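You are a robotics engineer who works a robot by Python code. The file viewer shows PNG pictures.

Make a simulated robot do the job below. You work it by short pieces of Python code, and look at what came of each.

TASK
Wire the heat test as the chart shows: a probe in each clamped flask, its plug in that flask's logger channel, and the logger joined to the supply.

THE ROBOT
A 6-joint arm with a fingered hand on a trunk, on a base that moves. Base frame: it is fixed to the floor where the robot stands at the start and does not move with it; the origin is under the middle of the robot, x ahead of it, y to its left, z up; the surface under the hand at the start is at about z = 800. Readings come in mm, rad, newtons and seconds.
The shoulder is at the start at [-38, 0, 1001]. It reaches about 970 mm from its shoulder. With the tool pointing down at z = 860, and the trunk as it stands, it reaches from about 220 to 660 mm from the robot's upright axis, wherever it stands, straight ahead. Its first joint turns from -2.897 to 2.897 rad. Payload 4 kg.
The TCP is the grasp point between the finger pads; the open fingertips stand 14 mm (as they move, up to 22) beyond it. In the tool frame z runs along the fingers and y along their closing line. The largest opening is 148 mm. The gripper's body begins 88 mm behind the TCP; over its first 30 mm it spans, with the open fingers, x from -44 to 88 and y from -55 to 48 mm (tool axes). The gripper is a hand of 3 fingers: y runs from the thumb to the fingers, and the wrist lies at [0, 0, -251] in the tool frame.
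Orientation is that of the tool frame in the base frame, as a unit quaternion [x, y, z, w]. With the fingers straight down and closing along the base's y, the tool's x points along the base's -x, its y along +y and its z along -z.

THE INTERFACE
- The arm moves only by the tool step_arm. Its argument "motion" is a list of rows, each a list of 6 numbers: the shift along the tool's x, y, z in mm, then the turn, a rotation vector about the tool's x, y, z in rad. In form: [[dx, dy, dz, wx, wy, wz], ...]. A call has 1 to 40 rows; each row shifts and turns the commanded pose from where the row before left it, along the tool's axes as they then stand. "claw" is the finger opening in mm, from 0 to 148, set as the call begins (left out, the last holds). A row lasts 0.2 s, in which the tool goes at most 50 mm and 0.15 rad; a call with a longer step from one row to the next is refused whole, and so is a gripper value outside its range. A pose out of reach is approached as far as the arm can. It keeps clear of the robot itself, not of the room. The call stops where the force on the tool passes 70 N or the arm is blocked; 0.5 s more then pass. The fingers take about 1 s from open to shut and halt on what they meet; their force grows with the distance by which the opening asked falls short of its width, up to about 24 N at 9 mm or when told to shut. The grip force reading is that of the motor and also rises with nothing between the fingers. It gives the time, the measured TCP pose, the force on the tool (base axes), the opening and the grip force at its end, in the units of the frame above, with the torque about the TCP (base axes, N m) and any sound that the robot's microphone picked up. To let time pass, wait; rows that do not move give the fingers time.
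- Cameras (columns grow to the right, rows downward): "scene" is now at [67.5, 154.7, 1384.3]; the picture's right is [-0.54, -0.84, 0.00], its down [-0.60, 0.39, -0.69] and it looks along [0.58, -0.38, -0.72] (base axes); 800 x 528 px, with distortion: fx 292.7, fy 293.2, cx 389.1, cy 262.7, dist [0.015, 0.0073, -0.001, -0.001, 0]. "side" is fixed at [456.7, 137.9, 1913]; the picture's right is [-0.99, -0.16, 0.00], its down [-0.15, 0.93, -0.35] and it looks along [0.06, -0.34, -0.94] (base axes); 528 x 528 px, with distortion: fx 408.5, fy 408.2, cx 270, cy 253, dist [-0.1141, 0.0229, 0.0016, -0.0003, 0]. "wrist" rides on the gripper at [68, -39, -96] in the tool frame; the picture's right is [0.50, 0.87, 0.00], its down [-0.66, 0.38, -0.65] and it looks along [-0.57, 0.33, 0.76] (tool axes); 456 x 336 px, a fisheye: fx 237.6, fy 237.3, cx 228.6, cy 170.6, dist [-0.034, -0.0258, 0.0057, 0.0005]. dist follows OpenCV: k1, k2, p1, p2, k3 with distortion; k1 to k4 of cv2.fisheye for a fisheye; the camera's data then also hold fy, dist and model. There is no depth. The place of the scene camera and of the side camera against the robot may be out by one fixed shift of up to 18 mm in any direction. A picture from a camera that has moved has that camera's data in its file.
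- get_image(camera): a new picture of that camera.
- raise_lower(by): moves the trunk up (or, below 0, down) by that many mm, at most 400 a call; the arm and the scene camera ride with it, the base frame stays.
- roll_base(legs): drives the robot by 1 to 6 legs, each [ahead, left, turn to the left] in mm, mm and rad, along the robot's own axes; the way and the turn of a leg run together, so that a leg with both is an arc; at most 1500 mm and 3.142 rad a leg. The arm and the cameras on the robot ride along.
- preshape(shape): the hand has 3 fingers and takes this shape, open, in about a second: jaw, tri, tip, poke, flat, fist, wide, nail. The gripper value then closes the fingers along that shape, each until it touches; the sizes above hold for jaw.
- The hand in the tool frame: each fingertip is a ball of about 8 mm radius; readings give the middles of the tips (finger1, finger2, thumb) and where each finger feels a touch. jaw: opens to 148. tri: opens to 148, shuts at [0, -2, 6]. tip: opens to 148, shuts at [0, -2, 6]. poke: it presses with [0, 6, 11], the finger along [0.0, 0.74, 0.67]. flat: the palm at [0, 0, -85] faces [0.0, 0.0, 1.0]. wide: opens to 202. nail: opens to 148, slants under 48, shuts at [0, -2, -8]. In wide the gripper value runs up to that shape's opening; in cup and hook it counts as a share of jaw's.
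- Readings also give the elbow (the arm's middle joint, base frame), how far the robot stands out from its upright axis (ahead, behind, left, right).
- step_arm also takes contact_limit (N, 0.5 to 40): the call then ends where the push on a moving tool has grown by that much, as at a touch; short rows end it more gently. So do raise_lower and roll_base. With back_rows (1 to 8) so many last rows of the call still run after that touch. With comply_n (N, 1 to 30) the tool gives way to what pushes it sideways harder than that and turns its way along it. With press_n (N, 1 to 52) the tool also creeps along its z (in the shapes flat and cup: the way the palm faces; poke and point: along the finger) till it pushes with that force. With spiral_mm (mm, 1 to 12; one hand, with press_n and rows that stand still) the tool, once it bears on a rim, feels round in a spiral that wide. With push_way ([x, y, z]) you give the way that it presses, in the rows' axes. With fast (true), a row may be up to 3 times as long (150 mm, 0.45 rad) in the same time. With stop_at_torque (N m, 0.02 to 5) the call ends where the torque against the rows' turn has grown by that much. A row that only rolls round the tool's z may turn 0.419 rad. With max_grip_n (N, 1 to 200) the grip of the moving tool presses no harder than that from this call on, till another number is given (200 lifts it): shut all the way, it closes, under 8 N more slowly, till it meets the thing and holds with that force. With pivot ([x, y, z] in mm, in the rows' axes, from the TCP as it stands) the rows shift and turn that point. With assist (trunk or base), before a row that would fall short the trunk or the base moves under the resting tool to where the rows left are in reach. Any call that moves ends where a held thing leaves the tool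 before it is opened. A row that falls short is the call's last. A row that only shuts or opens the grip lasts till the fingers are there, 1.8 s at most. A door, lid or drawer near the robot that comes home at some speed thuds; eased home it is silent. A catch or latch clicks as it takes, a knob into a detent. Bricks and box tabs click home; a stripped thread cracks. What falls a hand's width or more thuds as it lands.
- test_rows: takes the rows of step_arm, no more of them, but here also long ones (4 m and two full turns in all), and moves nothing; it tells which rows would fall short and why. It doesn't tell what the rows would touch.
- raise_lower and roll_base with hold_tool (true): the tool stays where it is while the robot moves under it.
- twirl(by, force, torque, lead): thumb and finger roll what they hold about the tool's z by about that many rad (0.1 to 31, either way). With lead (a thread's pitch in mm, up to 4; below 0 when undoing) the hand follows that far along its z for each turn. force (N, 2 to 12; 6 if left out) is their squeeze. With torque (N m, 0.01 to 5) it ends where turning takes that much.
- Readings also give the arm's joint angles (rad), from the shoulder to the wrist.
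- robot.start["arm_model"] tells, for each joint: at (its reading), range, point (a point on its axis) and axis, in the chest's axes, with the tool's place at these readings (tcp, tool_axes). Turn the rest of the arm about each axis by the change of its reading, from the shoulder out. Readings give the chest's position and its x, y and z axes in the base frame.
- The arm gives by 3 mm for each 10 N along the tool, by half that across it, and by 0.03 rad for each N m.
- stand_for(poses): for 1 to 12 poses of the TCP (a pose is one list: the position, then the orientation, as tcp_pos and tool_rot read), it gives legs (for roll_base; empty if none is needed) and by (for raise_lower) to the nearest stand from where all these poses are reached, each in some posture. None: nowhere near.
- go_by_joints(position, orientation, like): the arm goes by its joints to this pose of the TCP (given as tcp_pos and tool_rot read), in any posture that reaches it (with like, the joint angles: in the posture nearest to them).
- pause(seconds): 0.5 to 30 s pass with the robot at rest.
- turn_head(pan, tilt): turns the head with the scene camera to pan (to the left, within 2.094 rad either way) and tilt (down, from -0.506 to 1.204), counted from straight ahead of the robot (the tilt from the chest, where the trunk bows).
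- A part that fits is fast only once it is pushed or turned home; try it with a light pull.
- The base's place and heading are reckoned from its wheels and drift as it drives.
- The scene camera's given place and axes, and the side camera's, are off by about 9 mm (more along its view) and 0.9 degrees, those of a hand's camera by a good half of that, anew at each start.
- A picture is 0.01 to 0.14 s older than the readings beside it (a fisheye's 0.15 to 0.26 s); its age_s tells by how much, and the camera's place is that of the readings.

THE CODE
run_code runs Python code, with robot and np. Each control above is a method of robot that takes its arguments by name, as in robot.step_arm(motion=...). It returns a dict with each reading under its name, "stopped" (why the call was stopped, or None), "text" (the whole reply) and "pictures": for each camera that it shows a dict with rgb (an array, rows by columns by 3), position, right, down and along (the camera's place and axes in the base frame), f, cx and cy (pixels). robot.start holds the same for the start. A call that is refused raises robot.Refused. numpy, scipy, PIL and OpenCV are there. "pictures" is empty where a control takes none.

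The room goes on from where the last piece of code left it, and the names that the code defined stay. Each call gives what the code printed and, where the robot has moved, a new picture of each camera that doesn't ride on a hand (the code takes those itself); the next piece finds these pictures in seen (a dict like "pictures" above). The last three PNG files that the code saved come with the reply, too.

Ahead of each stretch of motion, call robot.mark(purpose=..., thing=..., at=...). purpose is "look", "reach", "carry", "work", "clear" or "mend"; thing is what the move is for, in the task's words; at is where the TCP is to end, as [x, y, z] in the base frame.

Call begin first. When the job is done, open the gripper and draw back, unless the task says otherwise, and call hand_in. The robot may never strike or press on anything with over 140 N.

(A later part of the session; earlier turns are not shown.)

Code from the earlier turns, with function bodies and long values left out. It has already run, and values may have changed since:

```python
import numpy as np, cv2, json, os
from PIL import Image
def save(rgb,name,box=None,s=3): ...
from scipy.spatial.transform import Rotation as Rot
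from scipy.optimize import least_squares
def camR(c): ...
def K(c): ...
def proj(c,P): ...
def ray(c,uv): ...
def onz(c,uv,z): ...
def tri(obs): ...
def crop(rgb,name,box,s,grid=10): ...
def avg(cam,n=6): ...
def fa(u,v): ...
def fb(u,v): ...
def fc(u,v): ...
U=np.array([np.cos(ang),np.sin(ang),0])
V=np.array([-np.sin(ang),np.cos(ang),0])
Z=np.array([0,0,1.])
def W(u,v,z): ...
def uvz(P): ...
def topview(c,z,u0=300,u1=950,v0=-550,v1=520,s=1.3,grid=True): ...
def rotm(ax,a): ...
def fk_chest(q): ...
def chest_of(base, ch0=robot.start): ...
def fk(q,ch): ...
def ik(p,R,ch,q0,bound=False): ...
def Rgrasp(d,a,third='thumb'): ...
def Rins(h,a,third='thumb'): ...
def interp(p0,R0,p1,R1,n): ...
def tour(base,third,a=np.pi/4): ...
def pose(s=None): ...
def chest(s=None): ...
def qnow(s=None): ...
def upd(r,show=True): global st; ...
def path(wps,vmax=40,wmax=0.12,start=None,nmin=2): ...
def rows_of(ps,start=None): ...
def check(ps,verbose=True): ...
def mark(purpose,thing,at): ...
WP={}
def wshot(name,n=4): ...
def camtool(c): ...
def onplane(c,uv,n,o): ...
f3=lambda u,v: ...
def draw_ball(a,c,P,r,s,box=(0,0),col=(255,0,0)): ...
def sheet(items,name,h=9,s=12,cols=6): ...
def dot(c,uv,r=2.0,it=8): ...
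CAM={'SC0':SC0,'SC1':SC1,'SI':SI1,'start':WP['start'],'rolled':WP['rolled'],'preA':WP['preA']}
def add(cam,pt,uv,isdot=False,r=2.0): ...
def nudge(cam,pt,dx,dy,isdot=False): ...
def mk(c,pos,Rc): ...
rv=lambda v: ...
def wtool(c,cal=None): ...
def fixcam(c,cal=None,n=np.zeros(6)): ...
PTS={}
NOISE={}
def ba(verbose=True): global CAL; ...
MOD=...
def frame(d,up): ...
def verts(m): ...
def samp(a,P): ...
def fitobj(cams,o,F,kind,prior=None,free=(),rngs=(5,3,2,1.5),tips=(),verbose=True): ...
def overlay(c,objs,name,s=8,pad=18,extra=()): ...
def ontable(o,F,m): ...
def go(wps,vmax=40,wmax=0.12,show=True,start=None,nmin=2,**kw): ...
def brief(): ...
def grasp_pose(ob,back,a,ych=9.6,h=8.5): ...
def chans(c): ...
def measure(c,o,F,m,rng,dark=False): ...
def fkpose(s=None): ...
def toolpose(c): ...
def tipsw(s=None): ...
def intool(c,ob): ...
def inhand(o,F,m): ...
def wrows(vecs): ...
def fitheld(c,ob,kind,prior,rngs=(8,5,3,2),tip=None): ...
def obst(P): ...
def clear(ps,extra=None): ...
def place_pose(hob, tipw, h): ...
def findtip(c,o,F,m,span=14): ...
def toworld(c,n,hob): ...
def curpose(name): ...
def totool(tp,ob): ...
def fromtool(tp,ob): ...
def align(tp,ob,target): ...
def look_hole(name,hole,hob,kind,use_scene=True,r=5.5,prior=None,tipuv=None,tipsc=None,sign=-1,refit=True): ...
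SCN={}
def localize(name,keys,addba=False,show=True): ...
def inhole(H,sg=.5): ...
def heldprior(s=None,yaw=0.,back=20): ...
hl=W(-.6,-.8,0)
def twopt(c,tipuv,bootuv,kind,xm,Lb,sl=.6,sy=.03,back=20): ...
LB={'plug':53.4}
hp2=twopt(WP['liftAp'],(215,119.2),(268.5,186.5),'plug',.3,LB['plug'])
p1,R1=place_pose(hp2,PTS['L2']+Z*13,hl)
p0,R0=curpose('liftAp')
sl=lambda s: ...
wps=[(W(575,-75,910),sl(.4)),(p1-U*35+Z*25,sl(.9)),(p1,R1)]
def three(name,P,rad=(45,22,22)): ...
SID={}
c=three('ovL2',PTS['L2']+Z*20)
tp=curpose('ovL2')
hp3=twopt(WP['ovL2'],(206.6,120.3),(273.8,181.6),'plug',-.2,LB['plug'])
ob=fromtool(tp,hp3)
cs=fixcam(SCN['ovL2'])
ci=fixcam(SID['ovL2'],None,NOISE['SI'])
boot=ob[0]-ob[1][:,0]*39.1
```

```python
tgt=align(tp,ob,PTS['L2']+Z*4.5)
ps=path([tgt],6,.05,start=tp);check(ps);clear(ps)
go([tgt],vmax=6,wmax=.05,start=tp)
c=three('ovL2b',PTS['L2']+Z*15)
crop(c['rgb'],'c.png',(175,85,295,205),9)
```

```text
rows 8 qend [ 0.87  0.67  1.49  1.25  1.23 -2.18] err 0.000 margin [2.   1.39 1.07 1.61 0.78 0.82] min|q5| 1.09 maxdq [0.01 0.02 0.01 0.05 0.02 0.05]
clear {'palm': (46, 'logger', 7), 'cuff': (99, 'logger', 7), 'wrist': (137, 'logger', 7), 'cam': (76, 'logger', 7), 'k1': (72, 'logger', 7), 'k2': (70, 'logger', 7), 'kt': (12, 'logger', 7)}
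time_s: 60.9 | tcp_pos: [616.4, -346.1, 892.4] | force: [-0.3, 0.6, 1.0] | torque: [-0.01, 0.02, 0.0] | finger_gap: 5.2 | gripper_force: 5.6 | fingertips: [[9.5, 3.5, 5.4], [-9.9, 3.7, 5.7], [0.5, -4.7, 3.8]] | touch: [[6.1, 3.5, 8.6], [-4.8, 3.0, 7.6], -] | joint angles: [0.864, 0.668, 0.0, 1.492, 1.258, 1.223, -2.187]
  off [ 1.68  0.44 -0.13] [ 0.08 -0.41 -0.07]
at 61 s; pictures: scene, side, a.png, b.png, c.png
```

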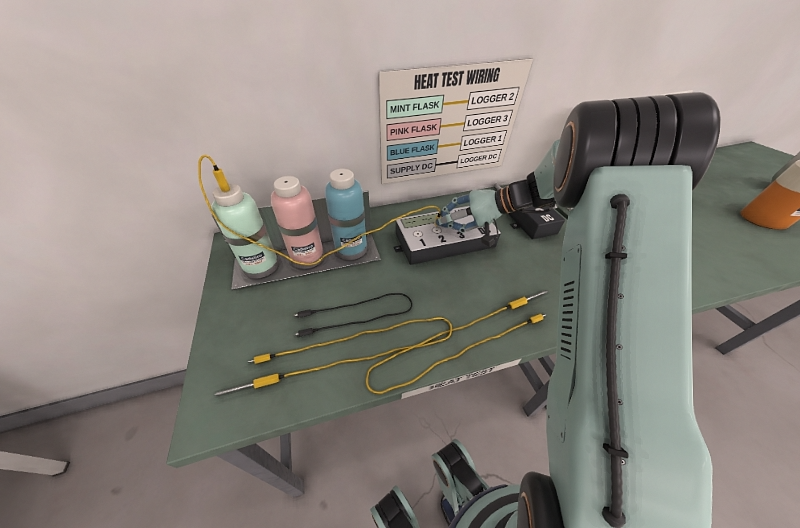

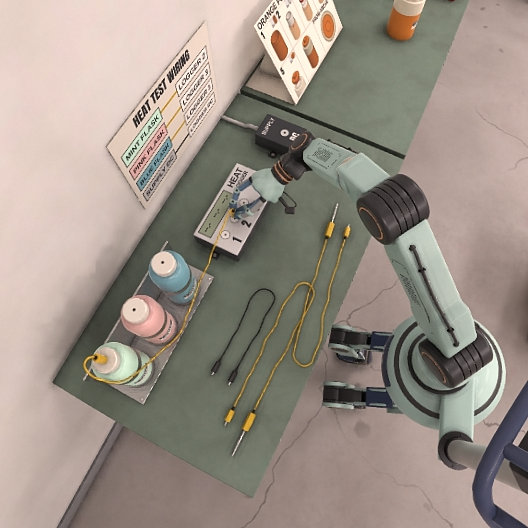

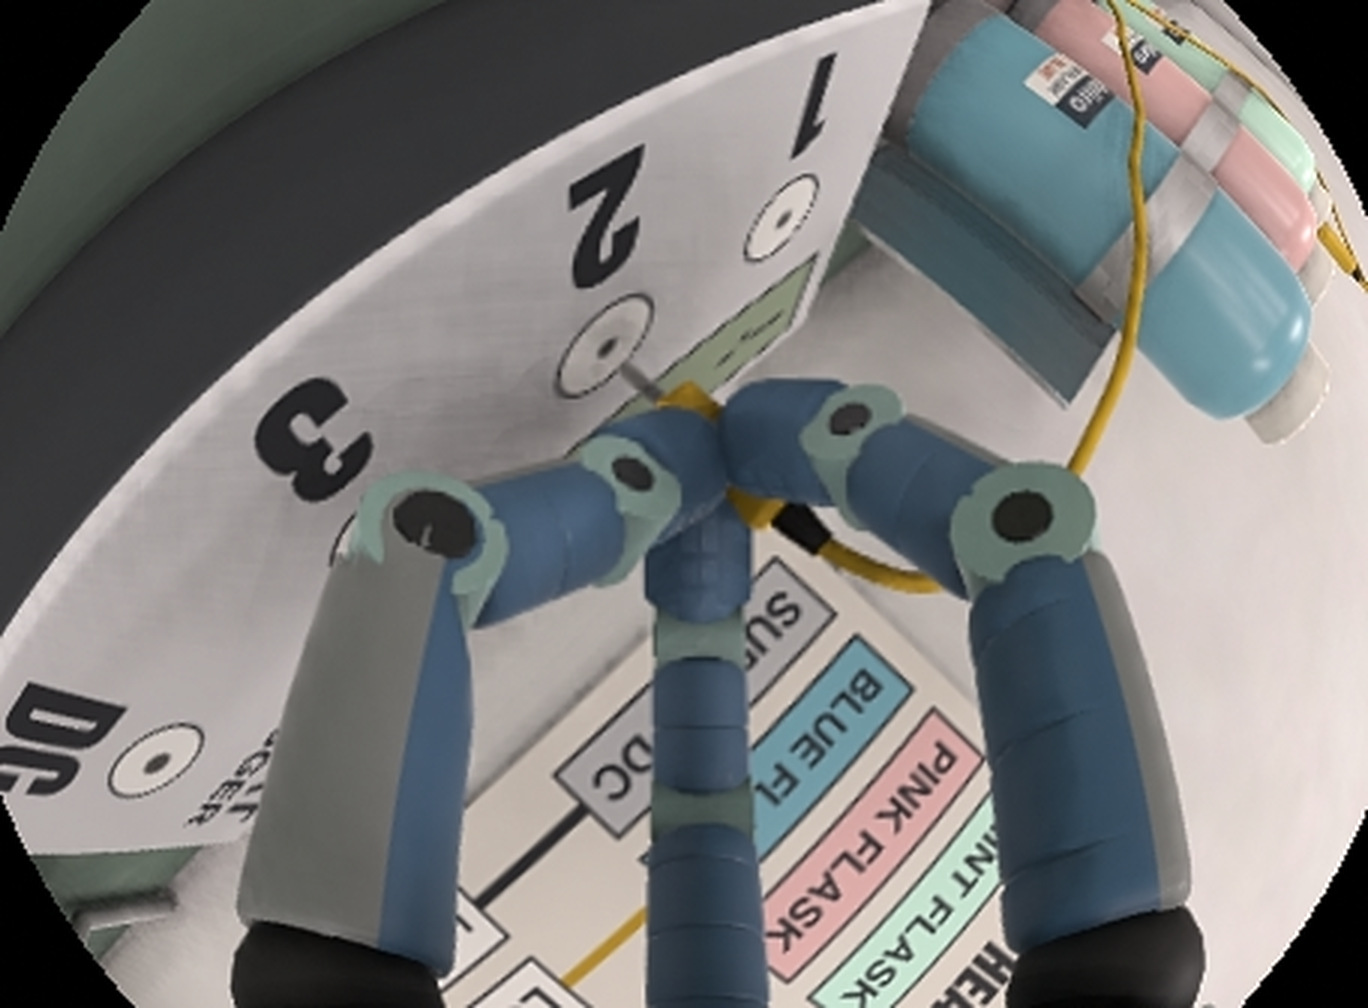

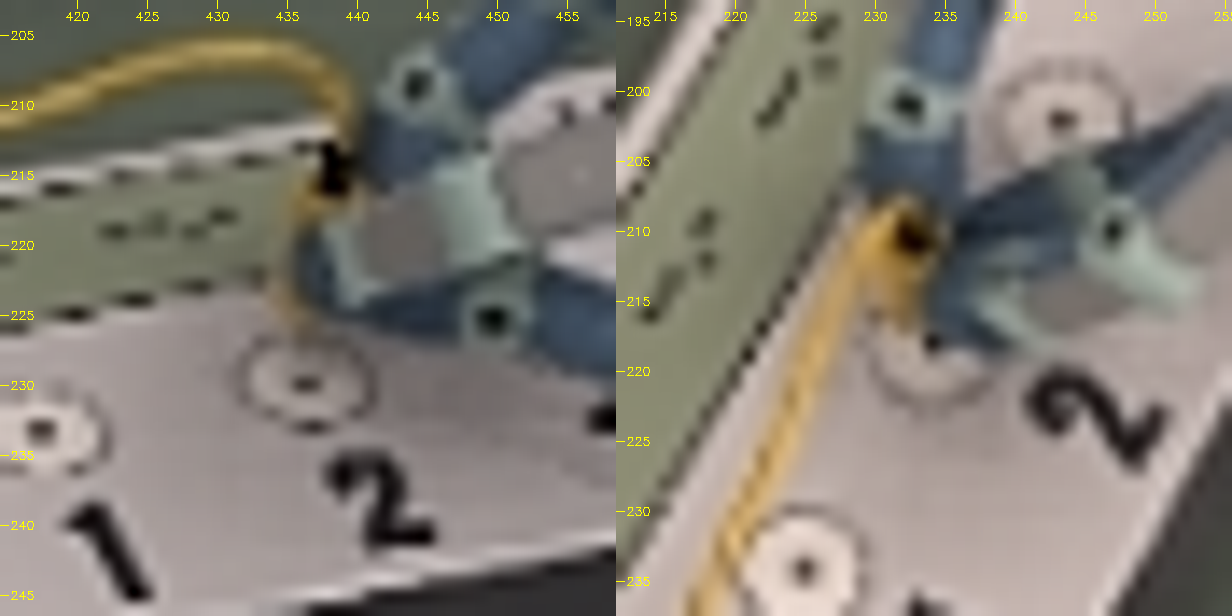

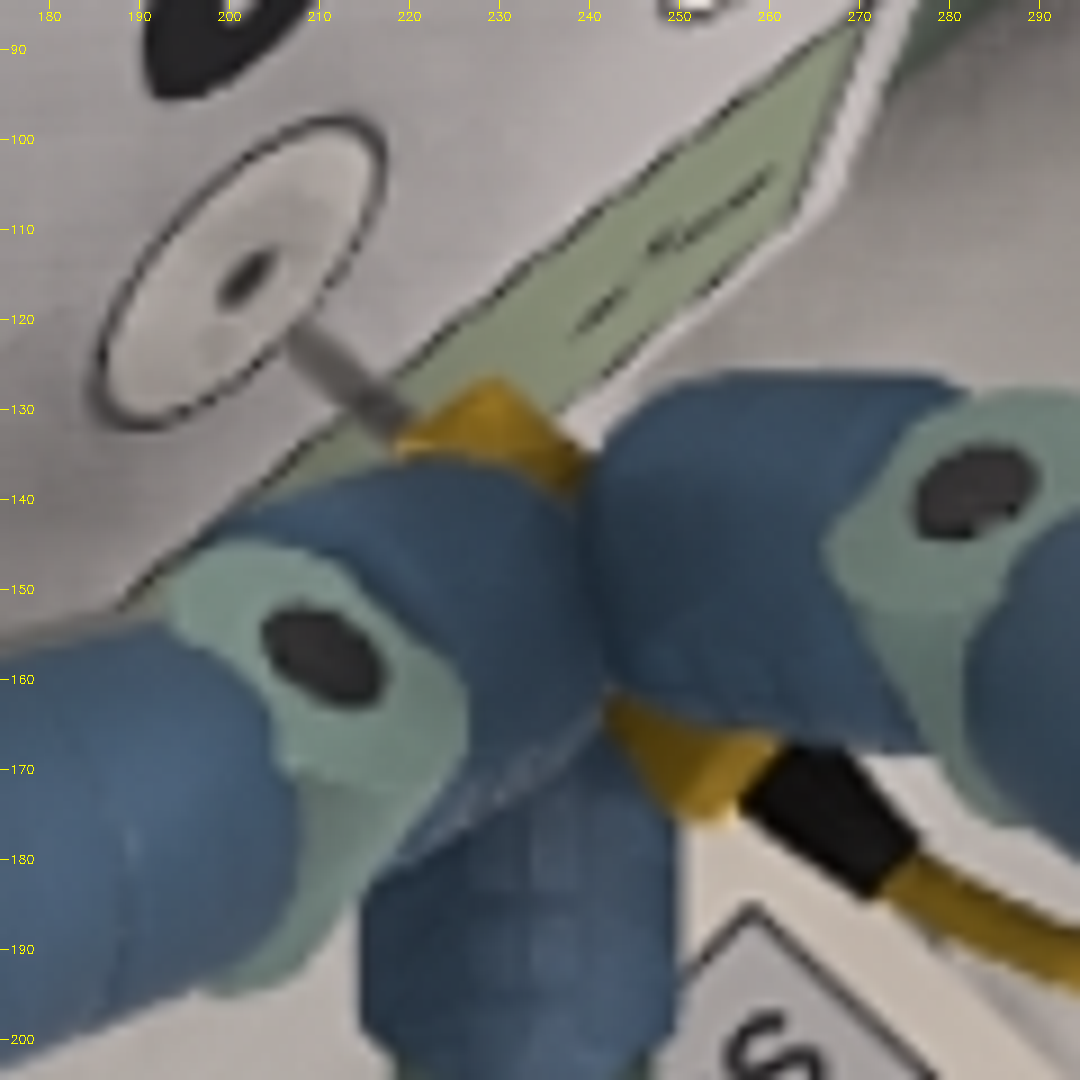

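```python
tp=localize('ovL2b',['L1','L2','LDC'],True)
hp4=twopt(WP['ovL2b'],(206.4,120.6),(274.1,181.3),'plug',-.2,LB['plug'])
ob=fromtool(tp,hp4);print('tip-hole',uvz(ob[0]+ob[1][:,0]*14.3-PTS['L2']),'d',uvz(ob[1][:,0]))
cs=fixcam(SCN['ovL2b']);ci=fixcam(SID['ovL2b'],None,NOISE['SI'])
for cam in(cs,ci):
    for k in('L1','L2','L3'):
        uv=proj(cam,PTS[k])[0];print(k,dot(cam,uv,1.6)-uv)
cw=fixcam(WP['ovL2b'],None,NOISE['ovL2b']);rr=ob[0]-cw['position'];rr/=np.linalg.norm(rr);print('ray',uvz(rr))
bm=ob[0]-ob[1][:,0]*33
for cam in(cs,ci): print(proj(cam,[bm-rr*2,bm,bm+rr*2]),dot(cam,proj(cam,bm)[0],2.2))
a=overlay(cs,[ob],'a.png',s=24,pad=8,extra=[PTS['L2'],bm]);b=overlay(ci,[ob],'b.png',s=24,pad=10,extra=[PTS['L2'],bm])
```

```text
loc [-0.07 -0.53 -1.41 -0.88  0.28  0.25] res [-0.6 -0.4  0.3  0.1  0.1  0.2]
in-plane length 52.5 tip [ -1.03 -18.46  31.03] d [-0.02 -0.82  0.57] theta 55.5
tip-hole [1.71 0.11 3.53] d [ 0.   -0.01 -1.  ]
L1 [-0.11 -0.11]
L2 [-0.08  0.13]
L3 [-1.57  0.52]
L1 [0.02 0.  ]
L2 [ 0.21 -0.45]
L3 [-0.04 -0.07]
ray [ 0.88  0.39 -0.28]
[[438.82 214.5 ]
 [438.27 214.34]
 [437.71 214.17]] [438.6  214.69]
[[232.9  209.91]
 [232.21 209.98]
 [231.52 210.04]] [232.87 210.52]
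at 61 s; pictures: a.png, b.png
```

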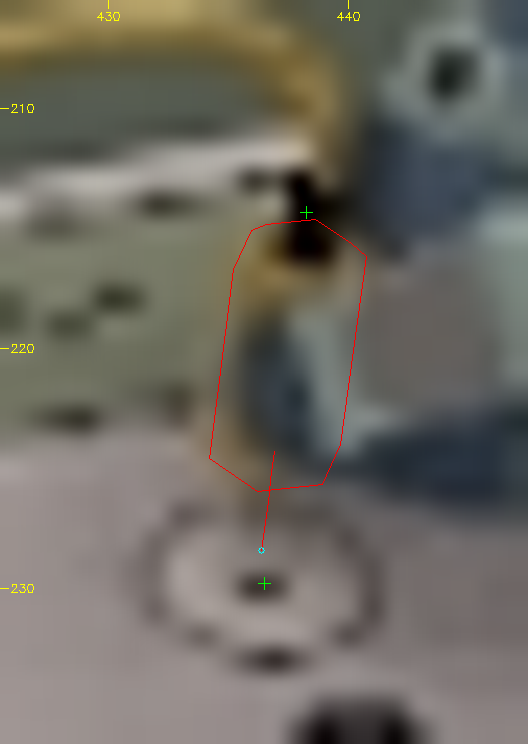

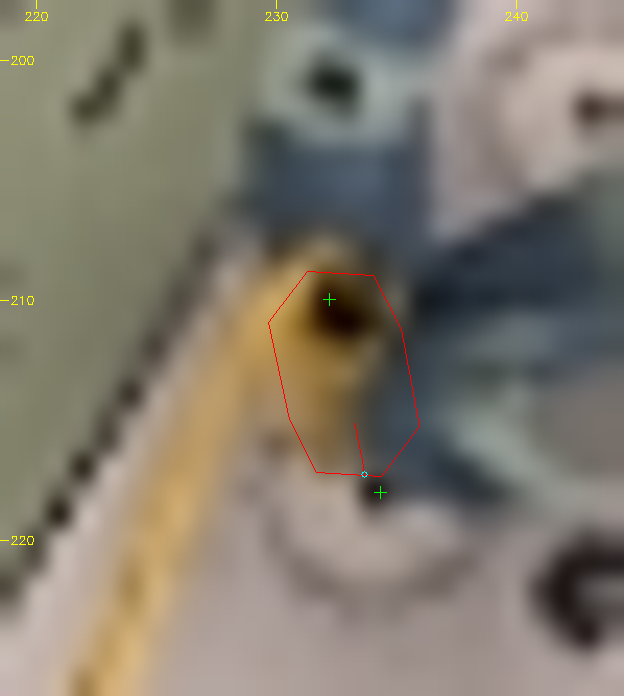

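```python
mark('work','plug into logger channel 2',tp[0]-Z*18)
upd(robot.step_arm(motion=wrows([-U*1.3-Z*.5,-Z*1.5,-Z*1.5,-Z*1.5,-Z*1.5,-Z*1.5,-Z*1.5]),contact_limit=2.5),False);brief()
c=three('inL2',PTS['L2']+Z*15)
crop(c['rgb'],'c.png',(175,85,295,205),9);print(uvz(toolpose(c)[0]-tp[0]))
os.remove('a.png')
```

```text
time_s: 63.1 | tcp_pos: [613.7, -346.1, 883.6] | force: [-0.1, 0.6, 1.1] | torque: [0.02, -0.01, 0.01] | finger_gap: 5.5 | gripper_force: 6.3 | fingertips: [[9.5, 3.5, 5.4], [-9.9, 3.7, 5.7], [0.5, -4.7, 3.8]] | touch: [[5.0, 5.4, 8.1], [-4.9, 3.4, 7.9], -] | joint angles: [0.864, 0.679, 0.0, 1.501, 1.265, 1.22, -2.204] | stopped in row 7: the force on the tool changed by as much as was asked; the commanded pose now lies on the row's line, as far along as the tool got
[-2.38 -0.35 -7.39]
at 63 s; pictures: scene, side, b.png, c.png
```

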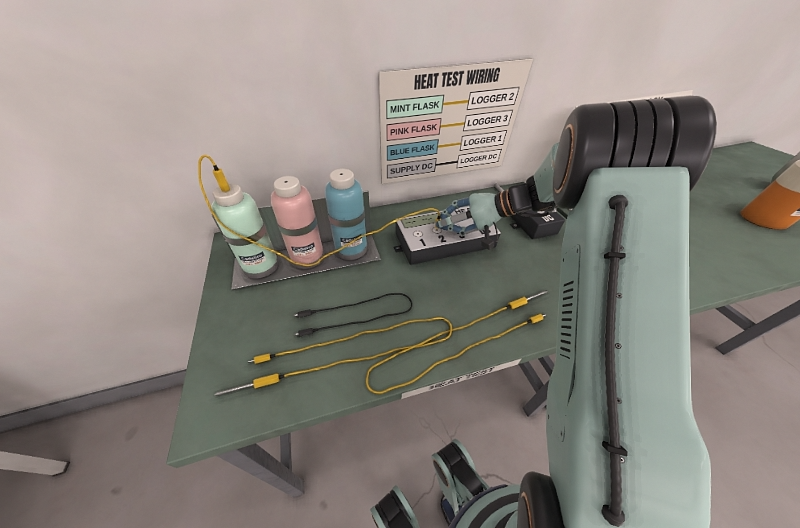

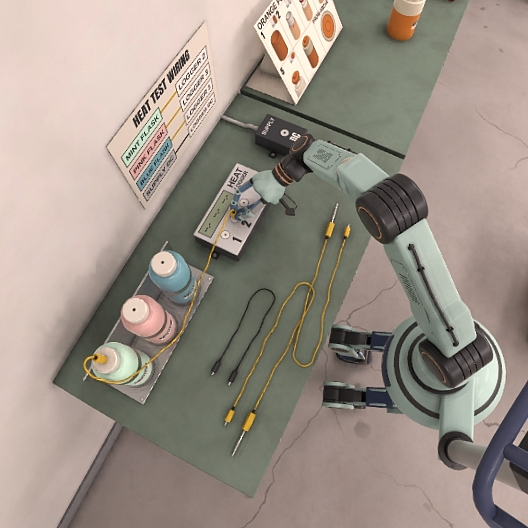

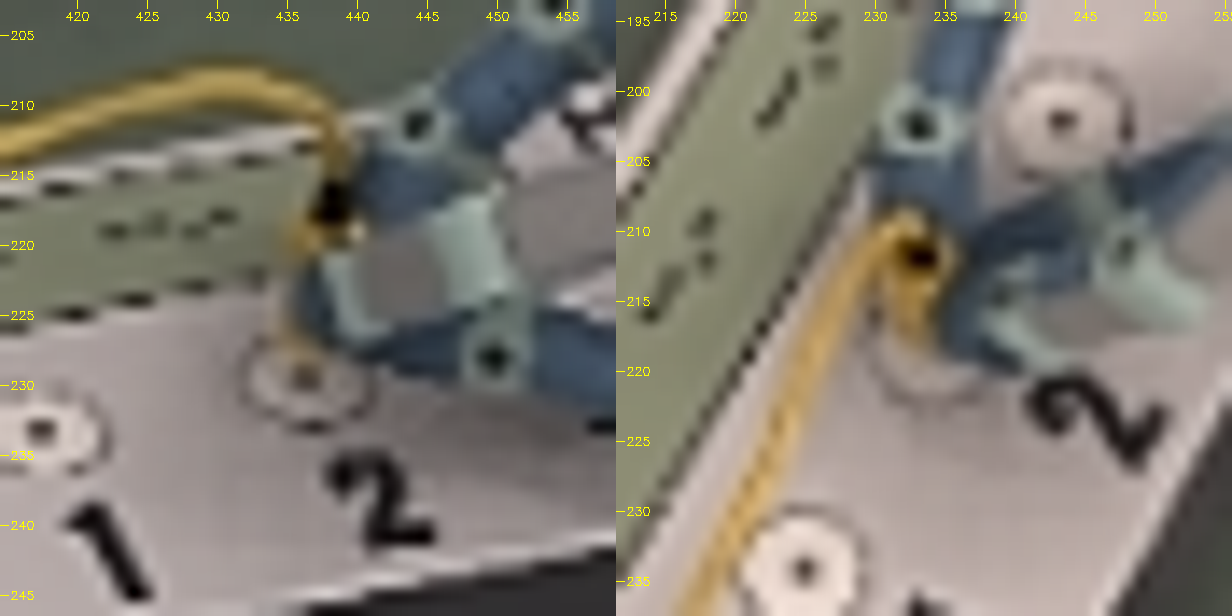

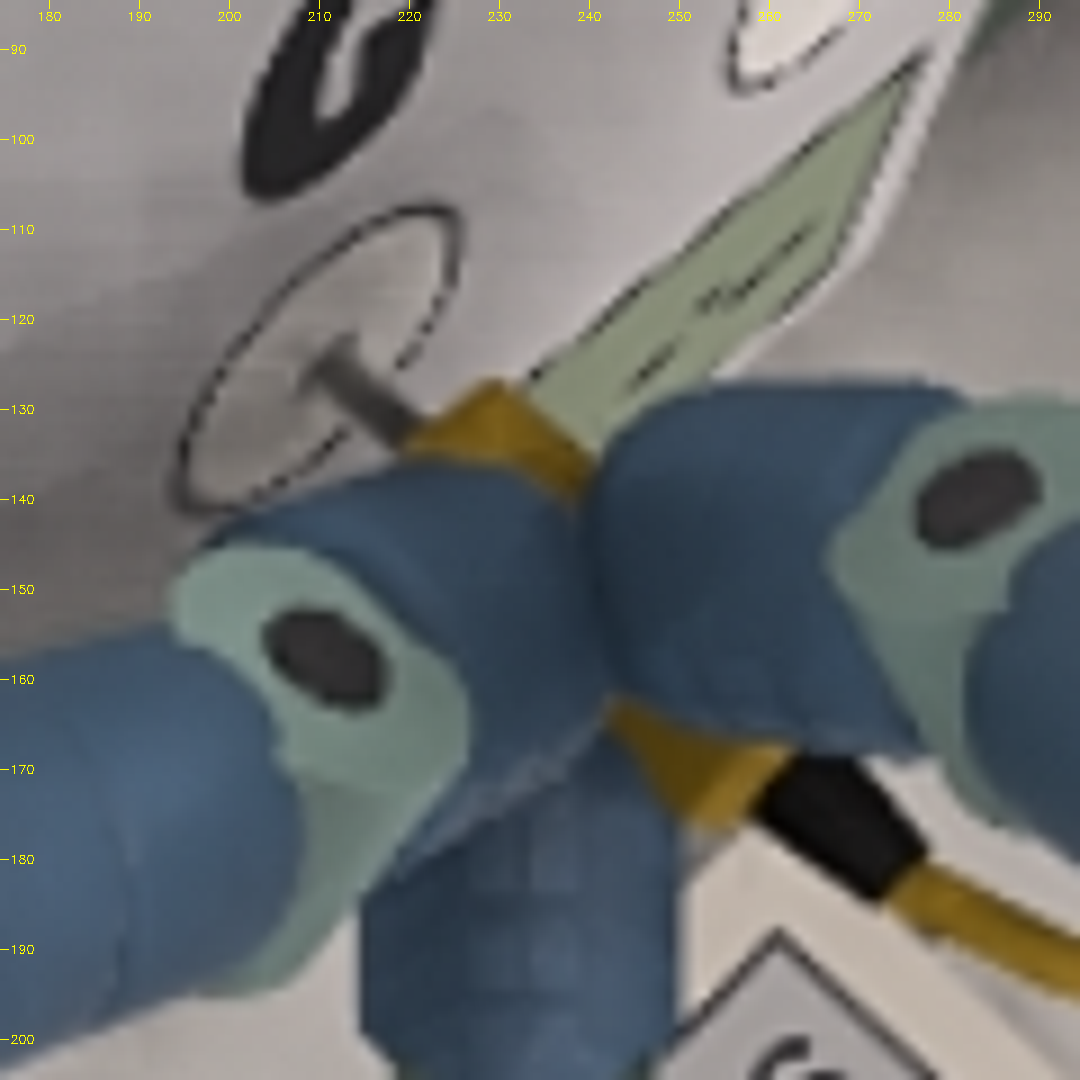

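```python
upd(robot.step_arm(motion=wrows([-Z*1,-Z*1,0*Z,0*Z,0*Z])),False);brief()
c=wshot('inL2b')
a=crop(WP['inL2']['rgb'],'c.png',(185,100,285,195),7);b=crop(c['rgb'],'c.png',(185,100,285,195),7);Image.fromarray(np.hstack([a,b])).save('c.png')
print(dot(WP['inL2'],(267,175),7),dot(c,(267,175),7))
```

```text
time_s: 64.2 | tcp_pos: [614.9, -345.4, 883.8] | force: [-0.5, -0.3, 2.5] | mean force: [-0.15, -0.03, 2.68] | torque: [0.0, -0.04, 0.02] | finger_gap: 6.3 | gripper_force: 6.3 | fingertips: [[9.7, 4.7, 4.4], [-9.8, 5.4, 5.7], [0.2, -4.1, 4.1]] | touch: [[5.5, 5.6, 8.9], [-3.9, 4.6, 8.3], -] | joint angles: [0.864, 0.681, 0.0, 1.503, 1.269, 1.218, -2.208]
[265.1  174.49] [267.26 174.65]
at 64 s; pictures: scene, side, c.png
```

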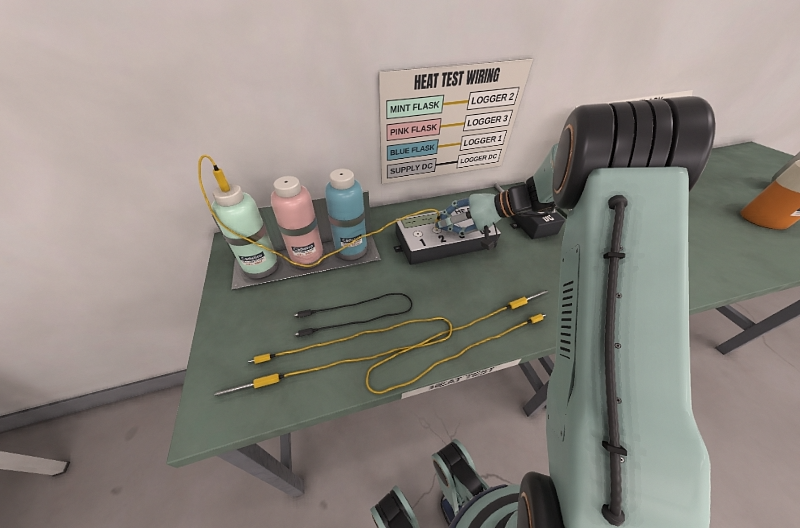

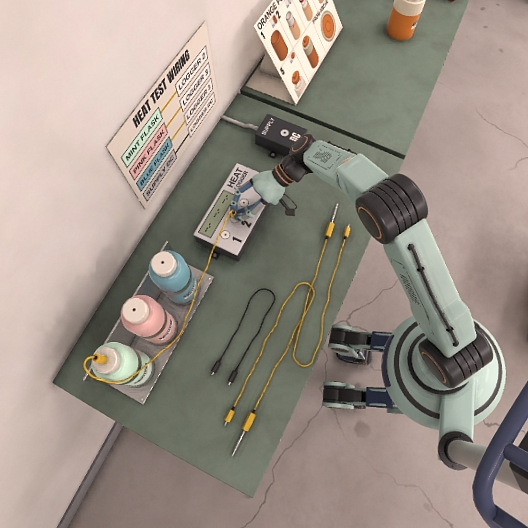

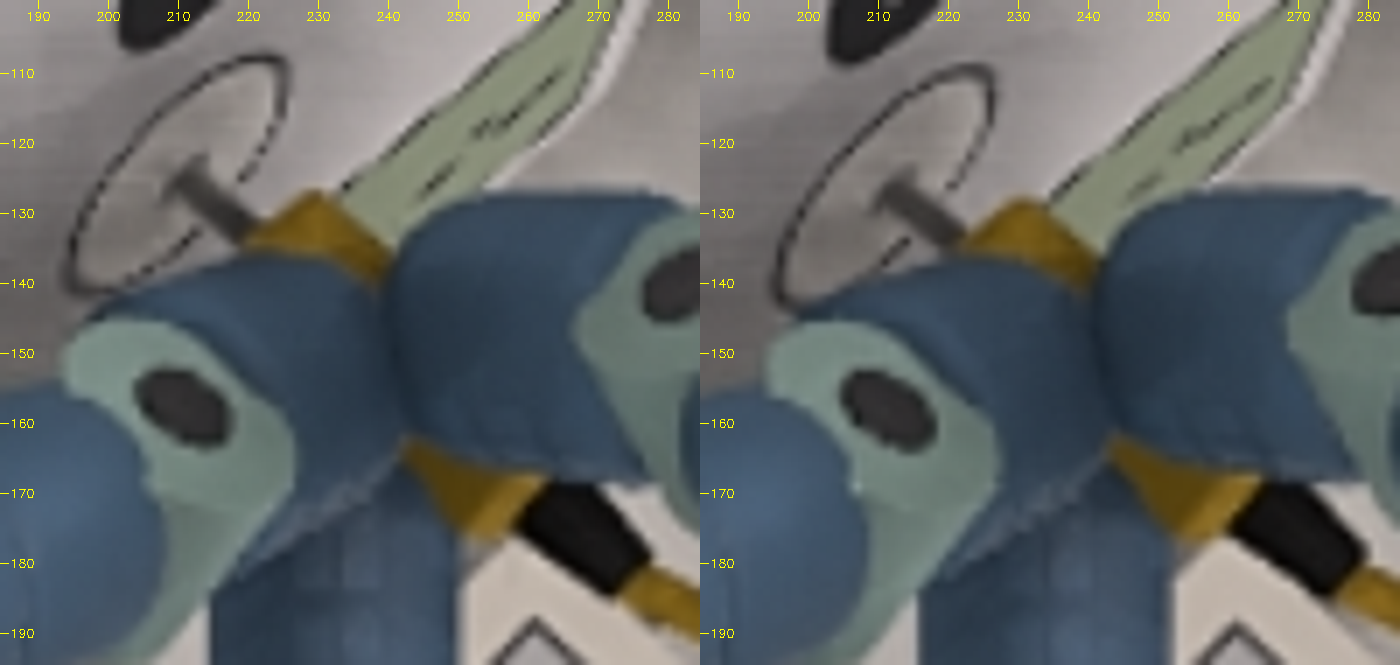

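```python
upd(robot.step_arm(motion=wrows([Z*2.5,Z*2.3,0*Z,0*Z,0*Z])),False);brief()
c=wshot('inL2c')
a=crop(WP['inL2b']['rgb'],'c.png',(185,100,285,195),7);b=crop(c['rgb'],'c.png',(185,100,285,195),7);Image.fromarray(np.hstack([a,b])).save('c.png')
```

```text
time_s: 65.3 | tcp_pos: [614.6, -344.5, 886.7] | force: [-0.1, 0.1, 0.6] | mean force: [-0.26, -0.11, -0.47] | torque: [-0.01, 0.0, 0.0] | finger_gap: 6.0 | gripper_force: 6.1 | fingertips: [[10.2, 3.7, 5.0], [-9.1, 4.7, 5.3], [0.2, -4.1, 4.1]] | touch: [[5.6, 5.0, 8.7], -, -] | joint angles: [0.864, 0.674, 0.0, 1.503, 1.264, 1.22, -2.201]
at 65 s; pictures: scene, side, c.png
```

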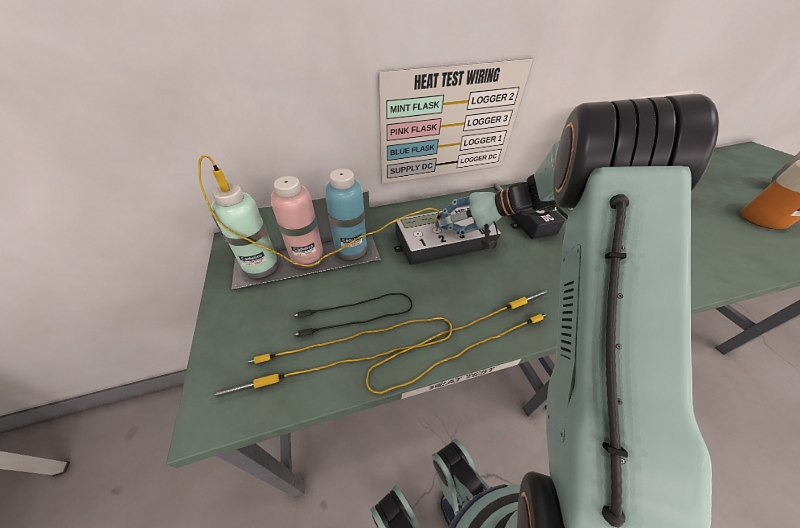

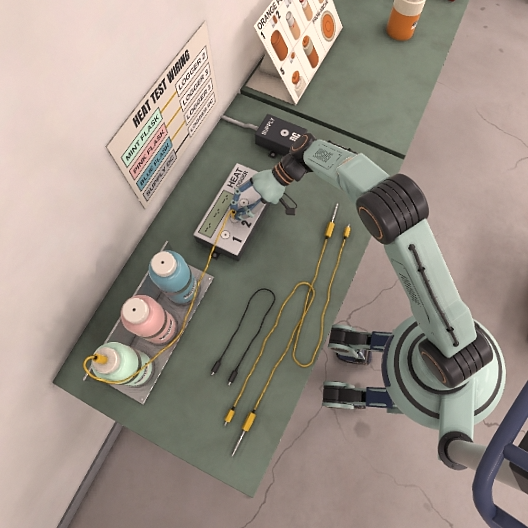

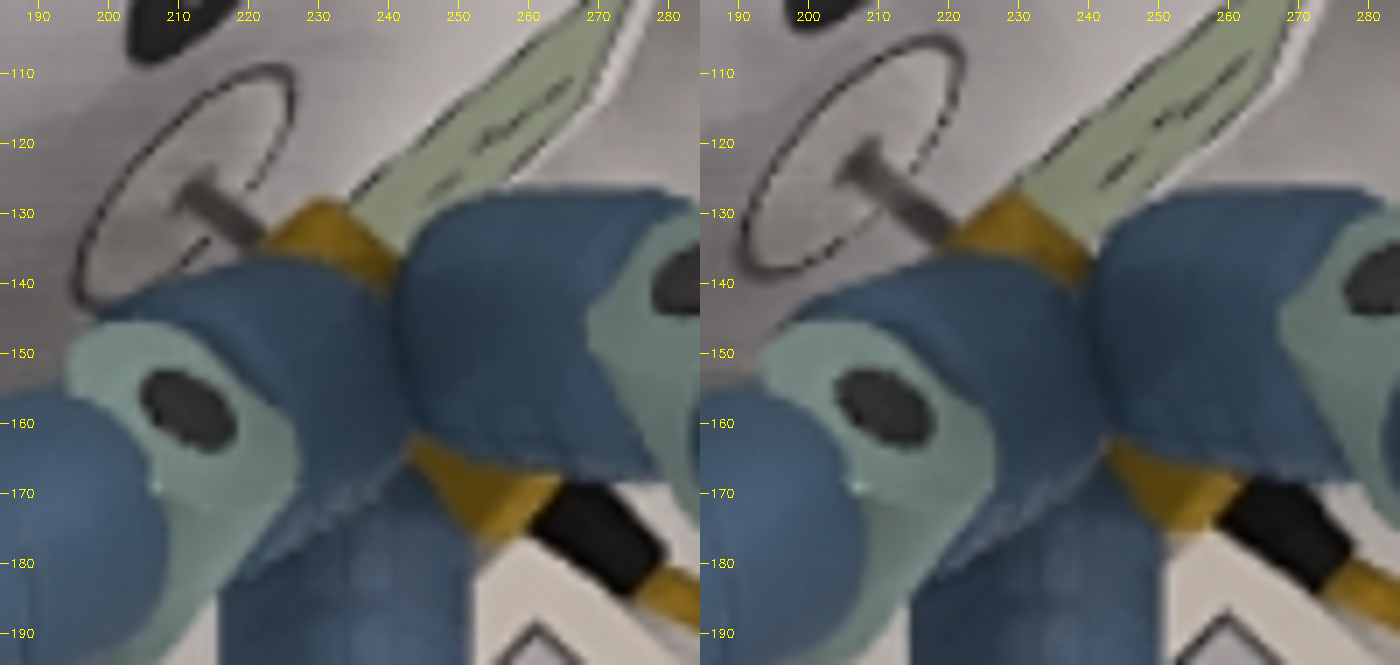

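```python
def ringfit(name,keys,rr=14.,n0=None,verbose=True):
    c=WP[name];lin=c['rgb'].astype(np.float32).mean(2);fing=chans(c)[2].astype(np.float32);n=np.zeros(6) if n0 is None else n0.copy();ts=np.arange(-3.5,3.51,.25);r=rr
    t=np.linspace(0,2*np.pi,60,endpoint=False);E=np.c_[np.cos(t),np.sin(t),0*t]
    for it in range(4):
        cw=fixcam(c,None,n);M=[]
        for k in keys:
            uv=proj(cw,PTS[k]+E*r);tg=np.roll(uv,-1,0)-np.roll(uv,1,0);nn=np.c_[tg[:,1],-tg[:,0]];nn/=np.linalg.norm(nn,axis=1)[:,None]
            for e,p,q in zip(E,uv,nn):
                Q=p+np.outer(ts,q)
                if samp(fing,Q).max()>.2 or not(3<p[0]<452 and 3<p[1]<332):continue
                g=np.minimum(samp(lin,Q-q*1.6),samp(lin,Q+q*1.6))-samp(lin,Q);b=np.argmax(g)
                if g[b]<14:continue
                w=np.clip(g-.5*g[b],0,None)*(np.abs(ts-ts[b])<1.3);M.append((PTS[k],e,q,p+q*(w@ts)/w.sum()))
        C,EE,N,Q=[np.array([m[i] for m in M]) for i in range(4)]
        f=lambda x:np.r_[((proj(fixcam(c,None,x[:6]),C+EE*x[6])-Q)*N).sum(1)/.6,x[:6]/[.9,.9,.9,.5,.5,.5],(x[6]-rr)/.3]
        s=least_squares(f,np.r_[n,r],loss='soft_l1');n,r=s.x[:6],s.x[6]
    if verbose:print(name,'n',len(M),n,'r %.2f'%r,'rms %.2f'%(np.sqrt(np.mean(s.fun[:-7]**2))*.6))
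    NOISE[name]=n;return curpose(name)
tp=ringfit('ovL2',['L1','L2','L3','LDC'])
for nm,boot in(('ovL2b',(274.1,181.3)),('inL2',(274.7,181.8)),('inL2b',(277,182.5)),('inL2c',(275.3,181.8))):
    tp=ringfit(nm,['L1','L2','LDC']);print(uvz(tp[0]-PTS['L2']),uvz(tp[0]+tp[1]@(hp4[0]+hp4[1][:,0]*14.3)-PTS['L2']))
```

```text
ovL2 n 229 [-0.11  0.15 -0.28  0.22  0.4   0.28] r 12.85 rms 0.17
ovL2b n 176 [ 0.1  -0.33 -0.84 -1.37  1.57  0.17] r 12.80 rms 0.15
[ -7.61 -11.25  36.98] [1.7  0.26 4.03]
inL2 n 159 [ 0.65  0.25  0.14  1.04  0.25 -0.23] r 12.80 rms 0.32
[ -9.55 -11.41  29.16] [-0.17  0.39 -3.67]
inL2b n 155 [-0.27 -0.54 -0.71  0.53  0.28 -0.13] r 12.80 rms 0.18
[ -9.72 -11.03  27.86] [-0.25  0.77 -4.94]
inL2c n 173 [-0.01 -1.18 -0.05  0.6   0.23 -0.18] r 12.78 rms 0.17
[ -9.68 -11.11  32.03] [-0.37  0.69 -0.82]
at 65 s; pictures: none, as the robot has not moved
```

```python
vec=[-Z*2.3,-Z*2.0];ang_=np.linspace(0,2*np.pi,9);ptsc=[np.zeros(3)]+[1.6*(np.cos(a)*U+np.sin(a)*V) for a in ang_]+[np.zeros(3)]
vec+=list(np.diff(ptsc,axis=0))+[0*Z]*3
upd(robot.step_arm(motion=wrows(vec)),False);brief()
c=wshot('inL2d')
a=crop(WP['inL2b']['rgb'],'c.png',(185,100,285,195),7);b=crop(c['rgb'],'c.png',(185,100,285,195),7);Image.fromarray(np.hstack([a,b])).save('c.png')
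tp=ringfit('inL2d',['L1','L2','LDC'],12.8);print(uvz(tp[0]-PTS['L2']))
```

```text
time_s: 68.4 | tcp_pos: [614.0, -344.6, 882.9] | force: [0.3, -0.4, 1.3] | mean force: [0.41, 0.18, 1.96] | torque: [-0.01, -0.06, 0.0] | finger_gap: 5.8 | gripper_force: 6.1 | fingertips: [[10.2, 4.3, 5.2], [-9.9, 4.9, 5.3], [0.2, -4.1, 4.1]] | touch: [[6.0, 5.6, 8.7], [-4.7, 4.7, 8.9], -] | joint angles: [0.862, 0.679, 0.0, 1.504, 1.269, 1.218, -2.21]
inL2d n 156 [-0.   -0.43  0.1   0.59  0.18  0.09] r 12.76 rms 0.16
[ -9.81 -10.59  28.03]
at 68 s; pictures: scene, side, c.png
```

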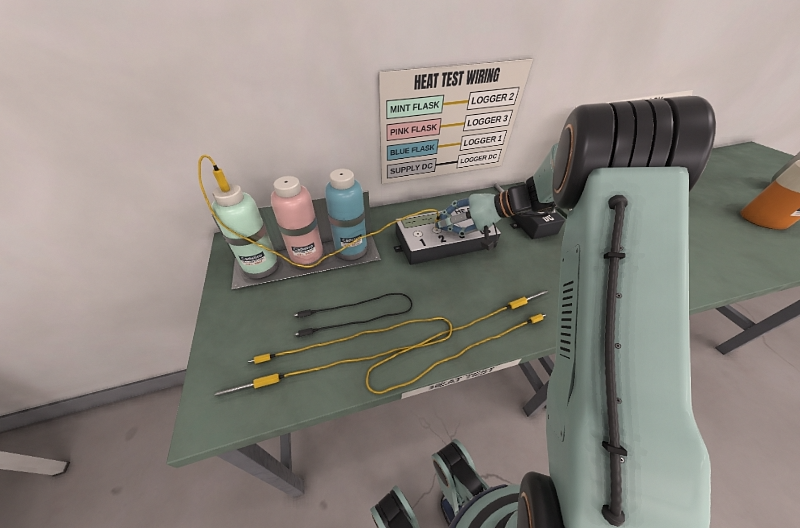

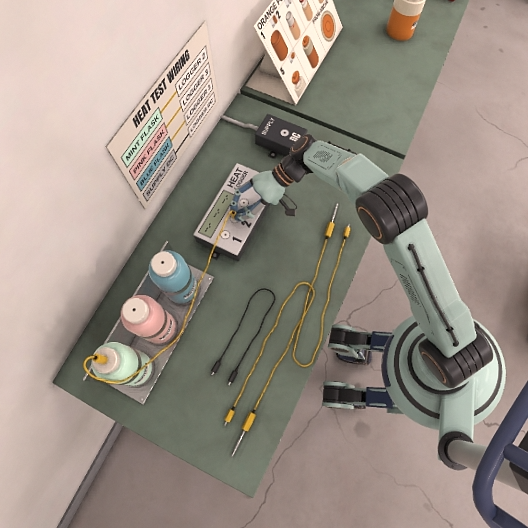

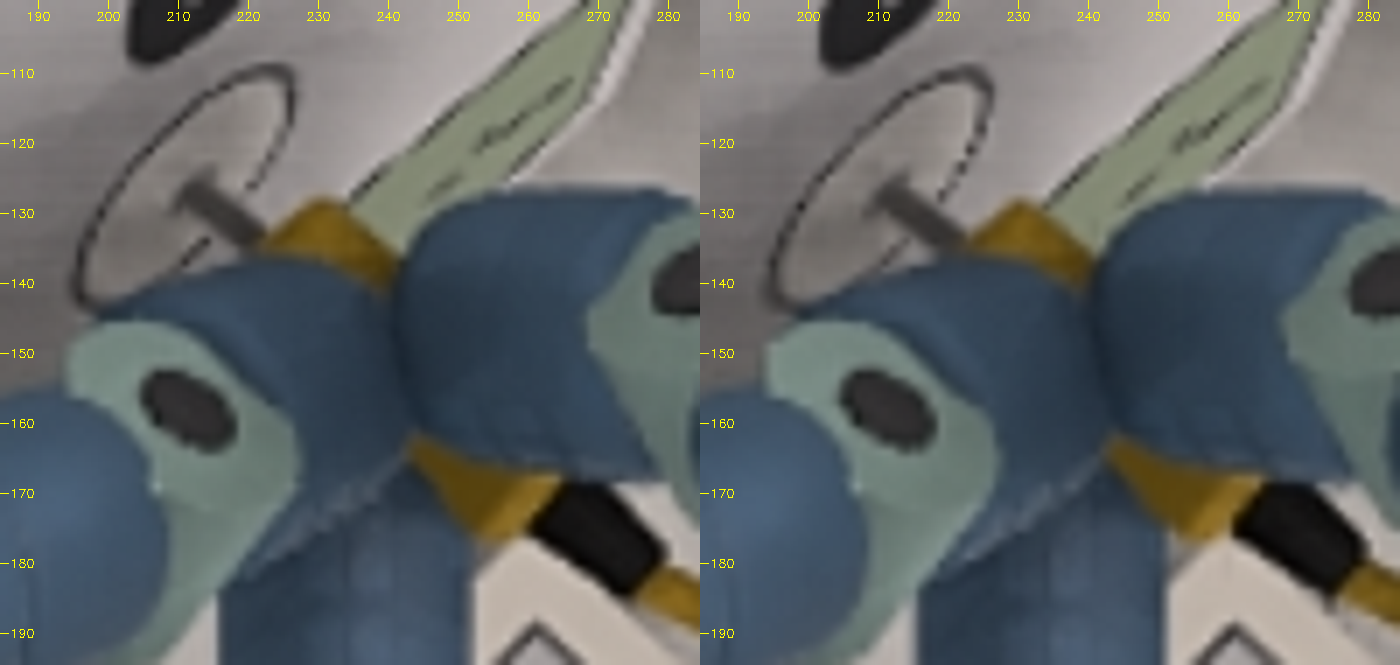

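```python
upd(robot.step_arm(motion=wrows([Z*1.2-hl*.4,Z*1.2-hl*.4,0*Z,0*Z,0*Z]),claw=0,max_grip_n=10),False);brief()
c=wshot('inL2e')
a=crop(WP['inL2d']['rgb'],'c.png',(185,100,285,195),7);b=crop(c['rgb'],'c.png',(185,100,285,195),7);Image.fromarray(np.hstack([a,b])).save('c.png')
```

```text
time_s: 69.5 | tcp_pos: [614.5, -344.8, 884.3] | force: [-2.5, -1.8, -1.6] | mean force: [-1.61, -0.67, -0.43] | torque: [-0.06, 0.07, 0.0] | finger_gap: 5.1 | gripper_force: 10.0 | fingertips: [[10.2, 4.3, 5.2], [-10.3, 3.9, 5.5], [0.2, -4.1, 4.1]] | touch: [[5.2, 5.8, 11.2], [-4.8, 4.6, 9.7], [-0.2, -2.9, 10.0]] | joint angles: [0.862, 0.677, 0.0, 1.501, 1.264, 1.216, -2.203]
at 70 s; pictures: scene, side, c.png
```

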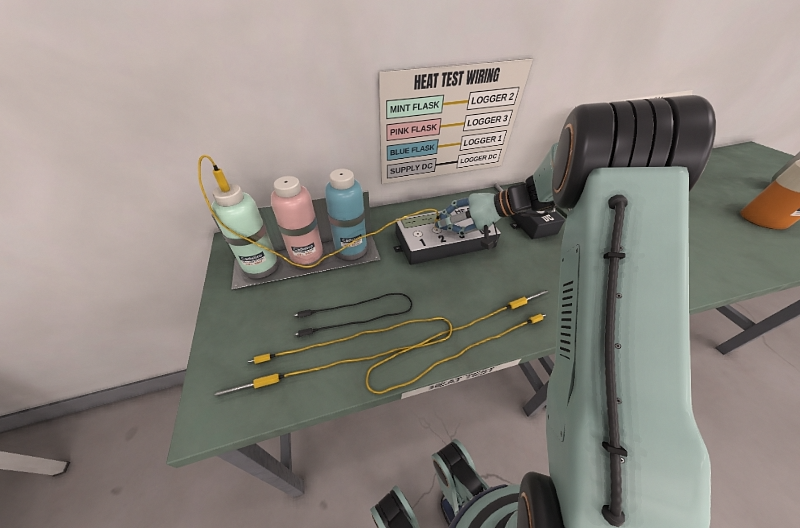

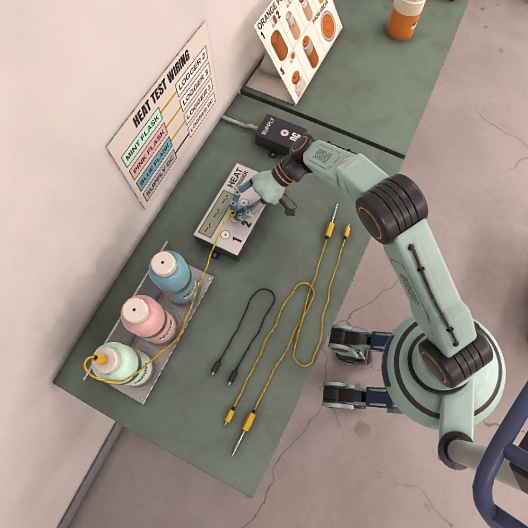

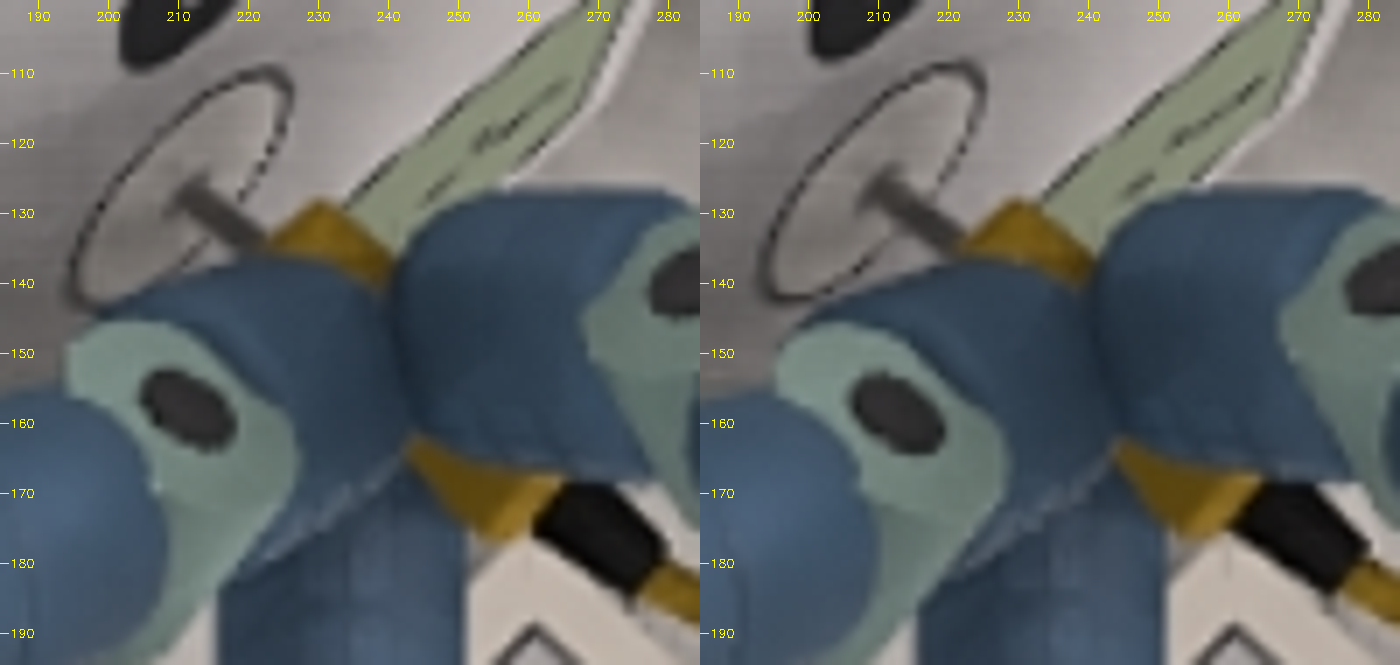

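```python
upd(robot.step_arm(motion=wrows([-Z*1.5+hl*.5,-Z*1.5+hl*.3,-Z*1.5,-Z*1.0,0*Z,0*Z,0*Z])),False);brief()
c=wshot('inL2f')
a=crop(WP['inL2e']['rgb'],'c.png',(185,100,285,195),7);b=crop(c['rgb'],'c.png',(185,100,285,195),7);Image.fromarray(np.hstack([a,b])).save('c.png')
tp=ringfit('inL2f',['L1','L2','LDC'],12.8);print(uvz(tp[0]-PTS['L2']))
```

```text
time_s: 71.0 | tcp_pos: [613.6, -344.5, 881.3] | force: [-2.2, -1.2, 2.4] | mean force: [-0.25, -0.22, 2.42] | torque: [0.04, -0.03, 0.01] | finger_gap: 5.1 | gripper_force: 9.8 | fingertips: [[10.2, 4.3, 5.2], [-8.5, 5.3, 5.3], [-0.2, -3.8, 3.1]] | touch: [[6.4, 5.8, 9.9], [-5.0, 5.3, 10.1], -] | joint angles: [0.862, 0.686, 0.0, 1.504, 1.271, 1.216, -2.215]
inL2f n 153 [ 0.26 -0.21 -0.57  0.5   0.17 -0.07] r 12.78 rms 0.43
[-10.01 -10.78  24.81]
at 71 s; pictures: scene, side, c.png
```

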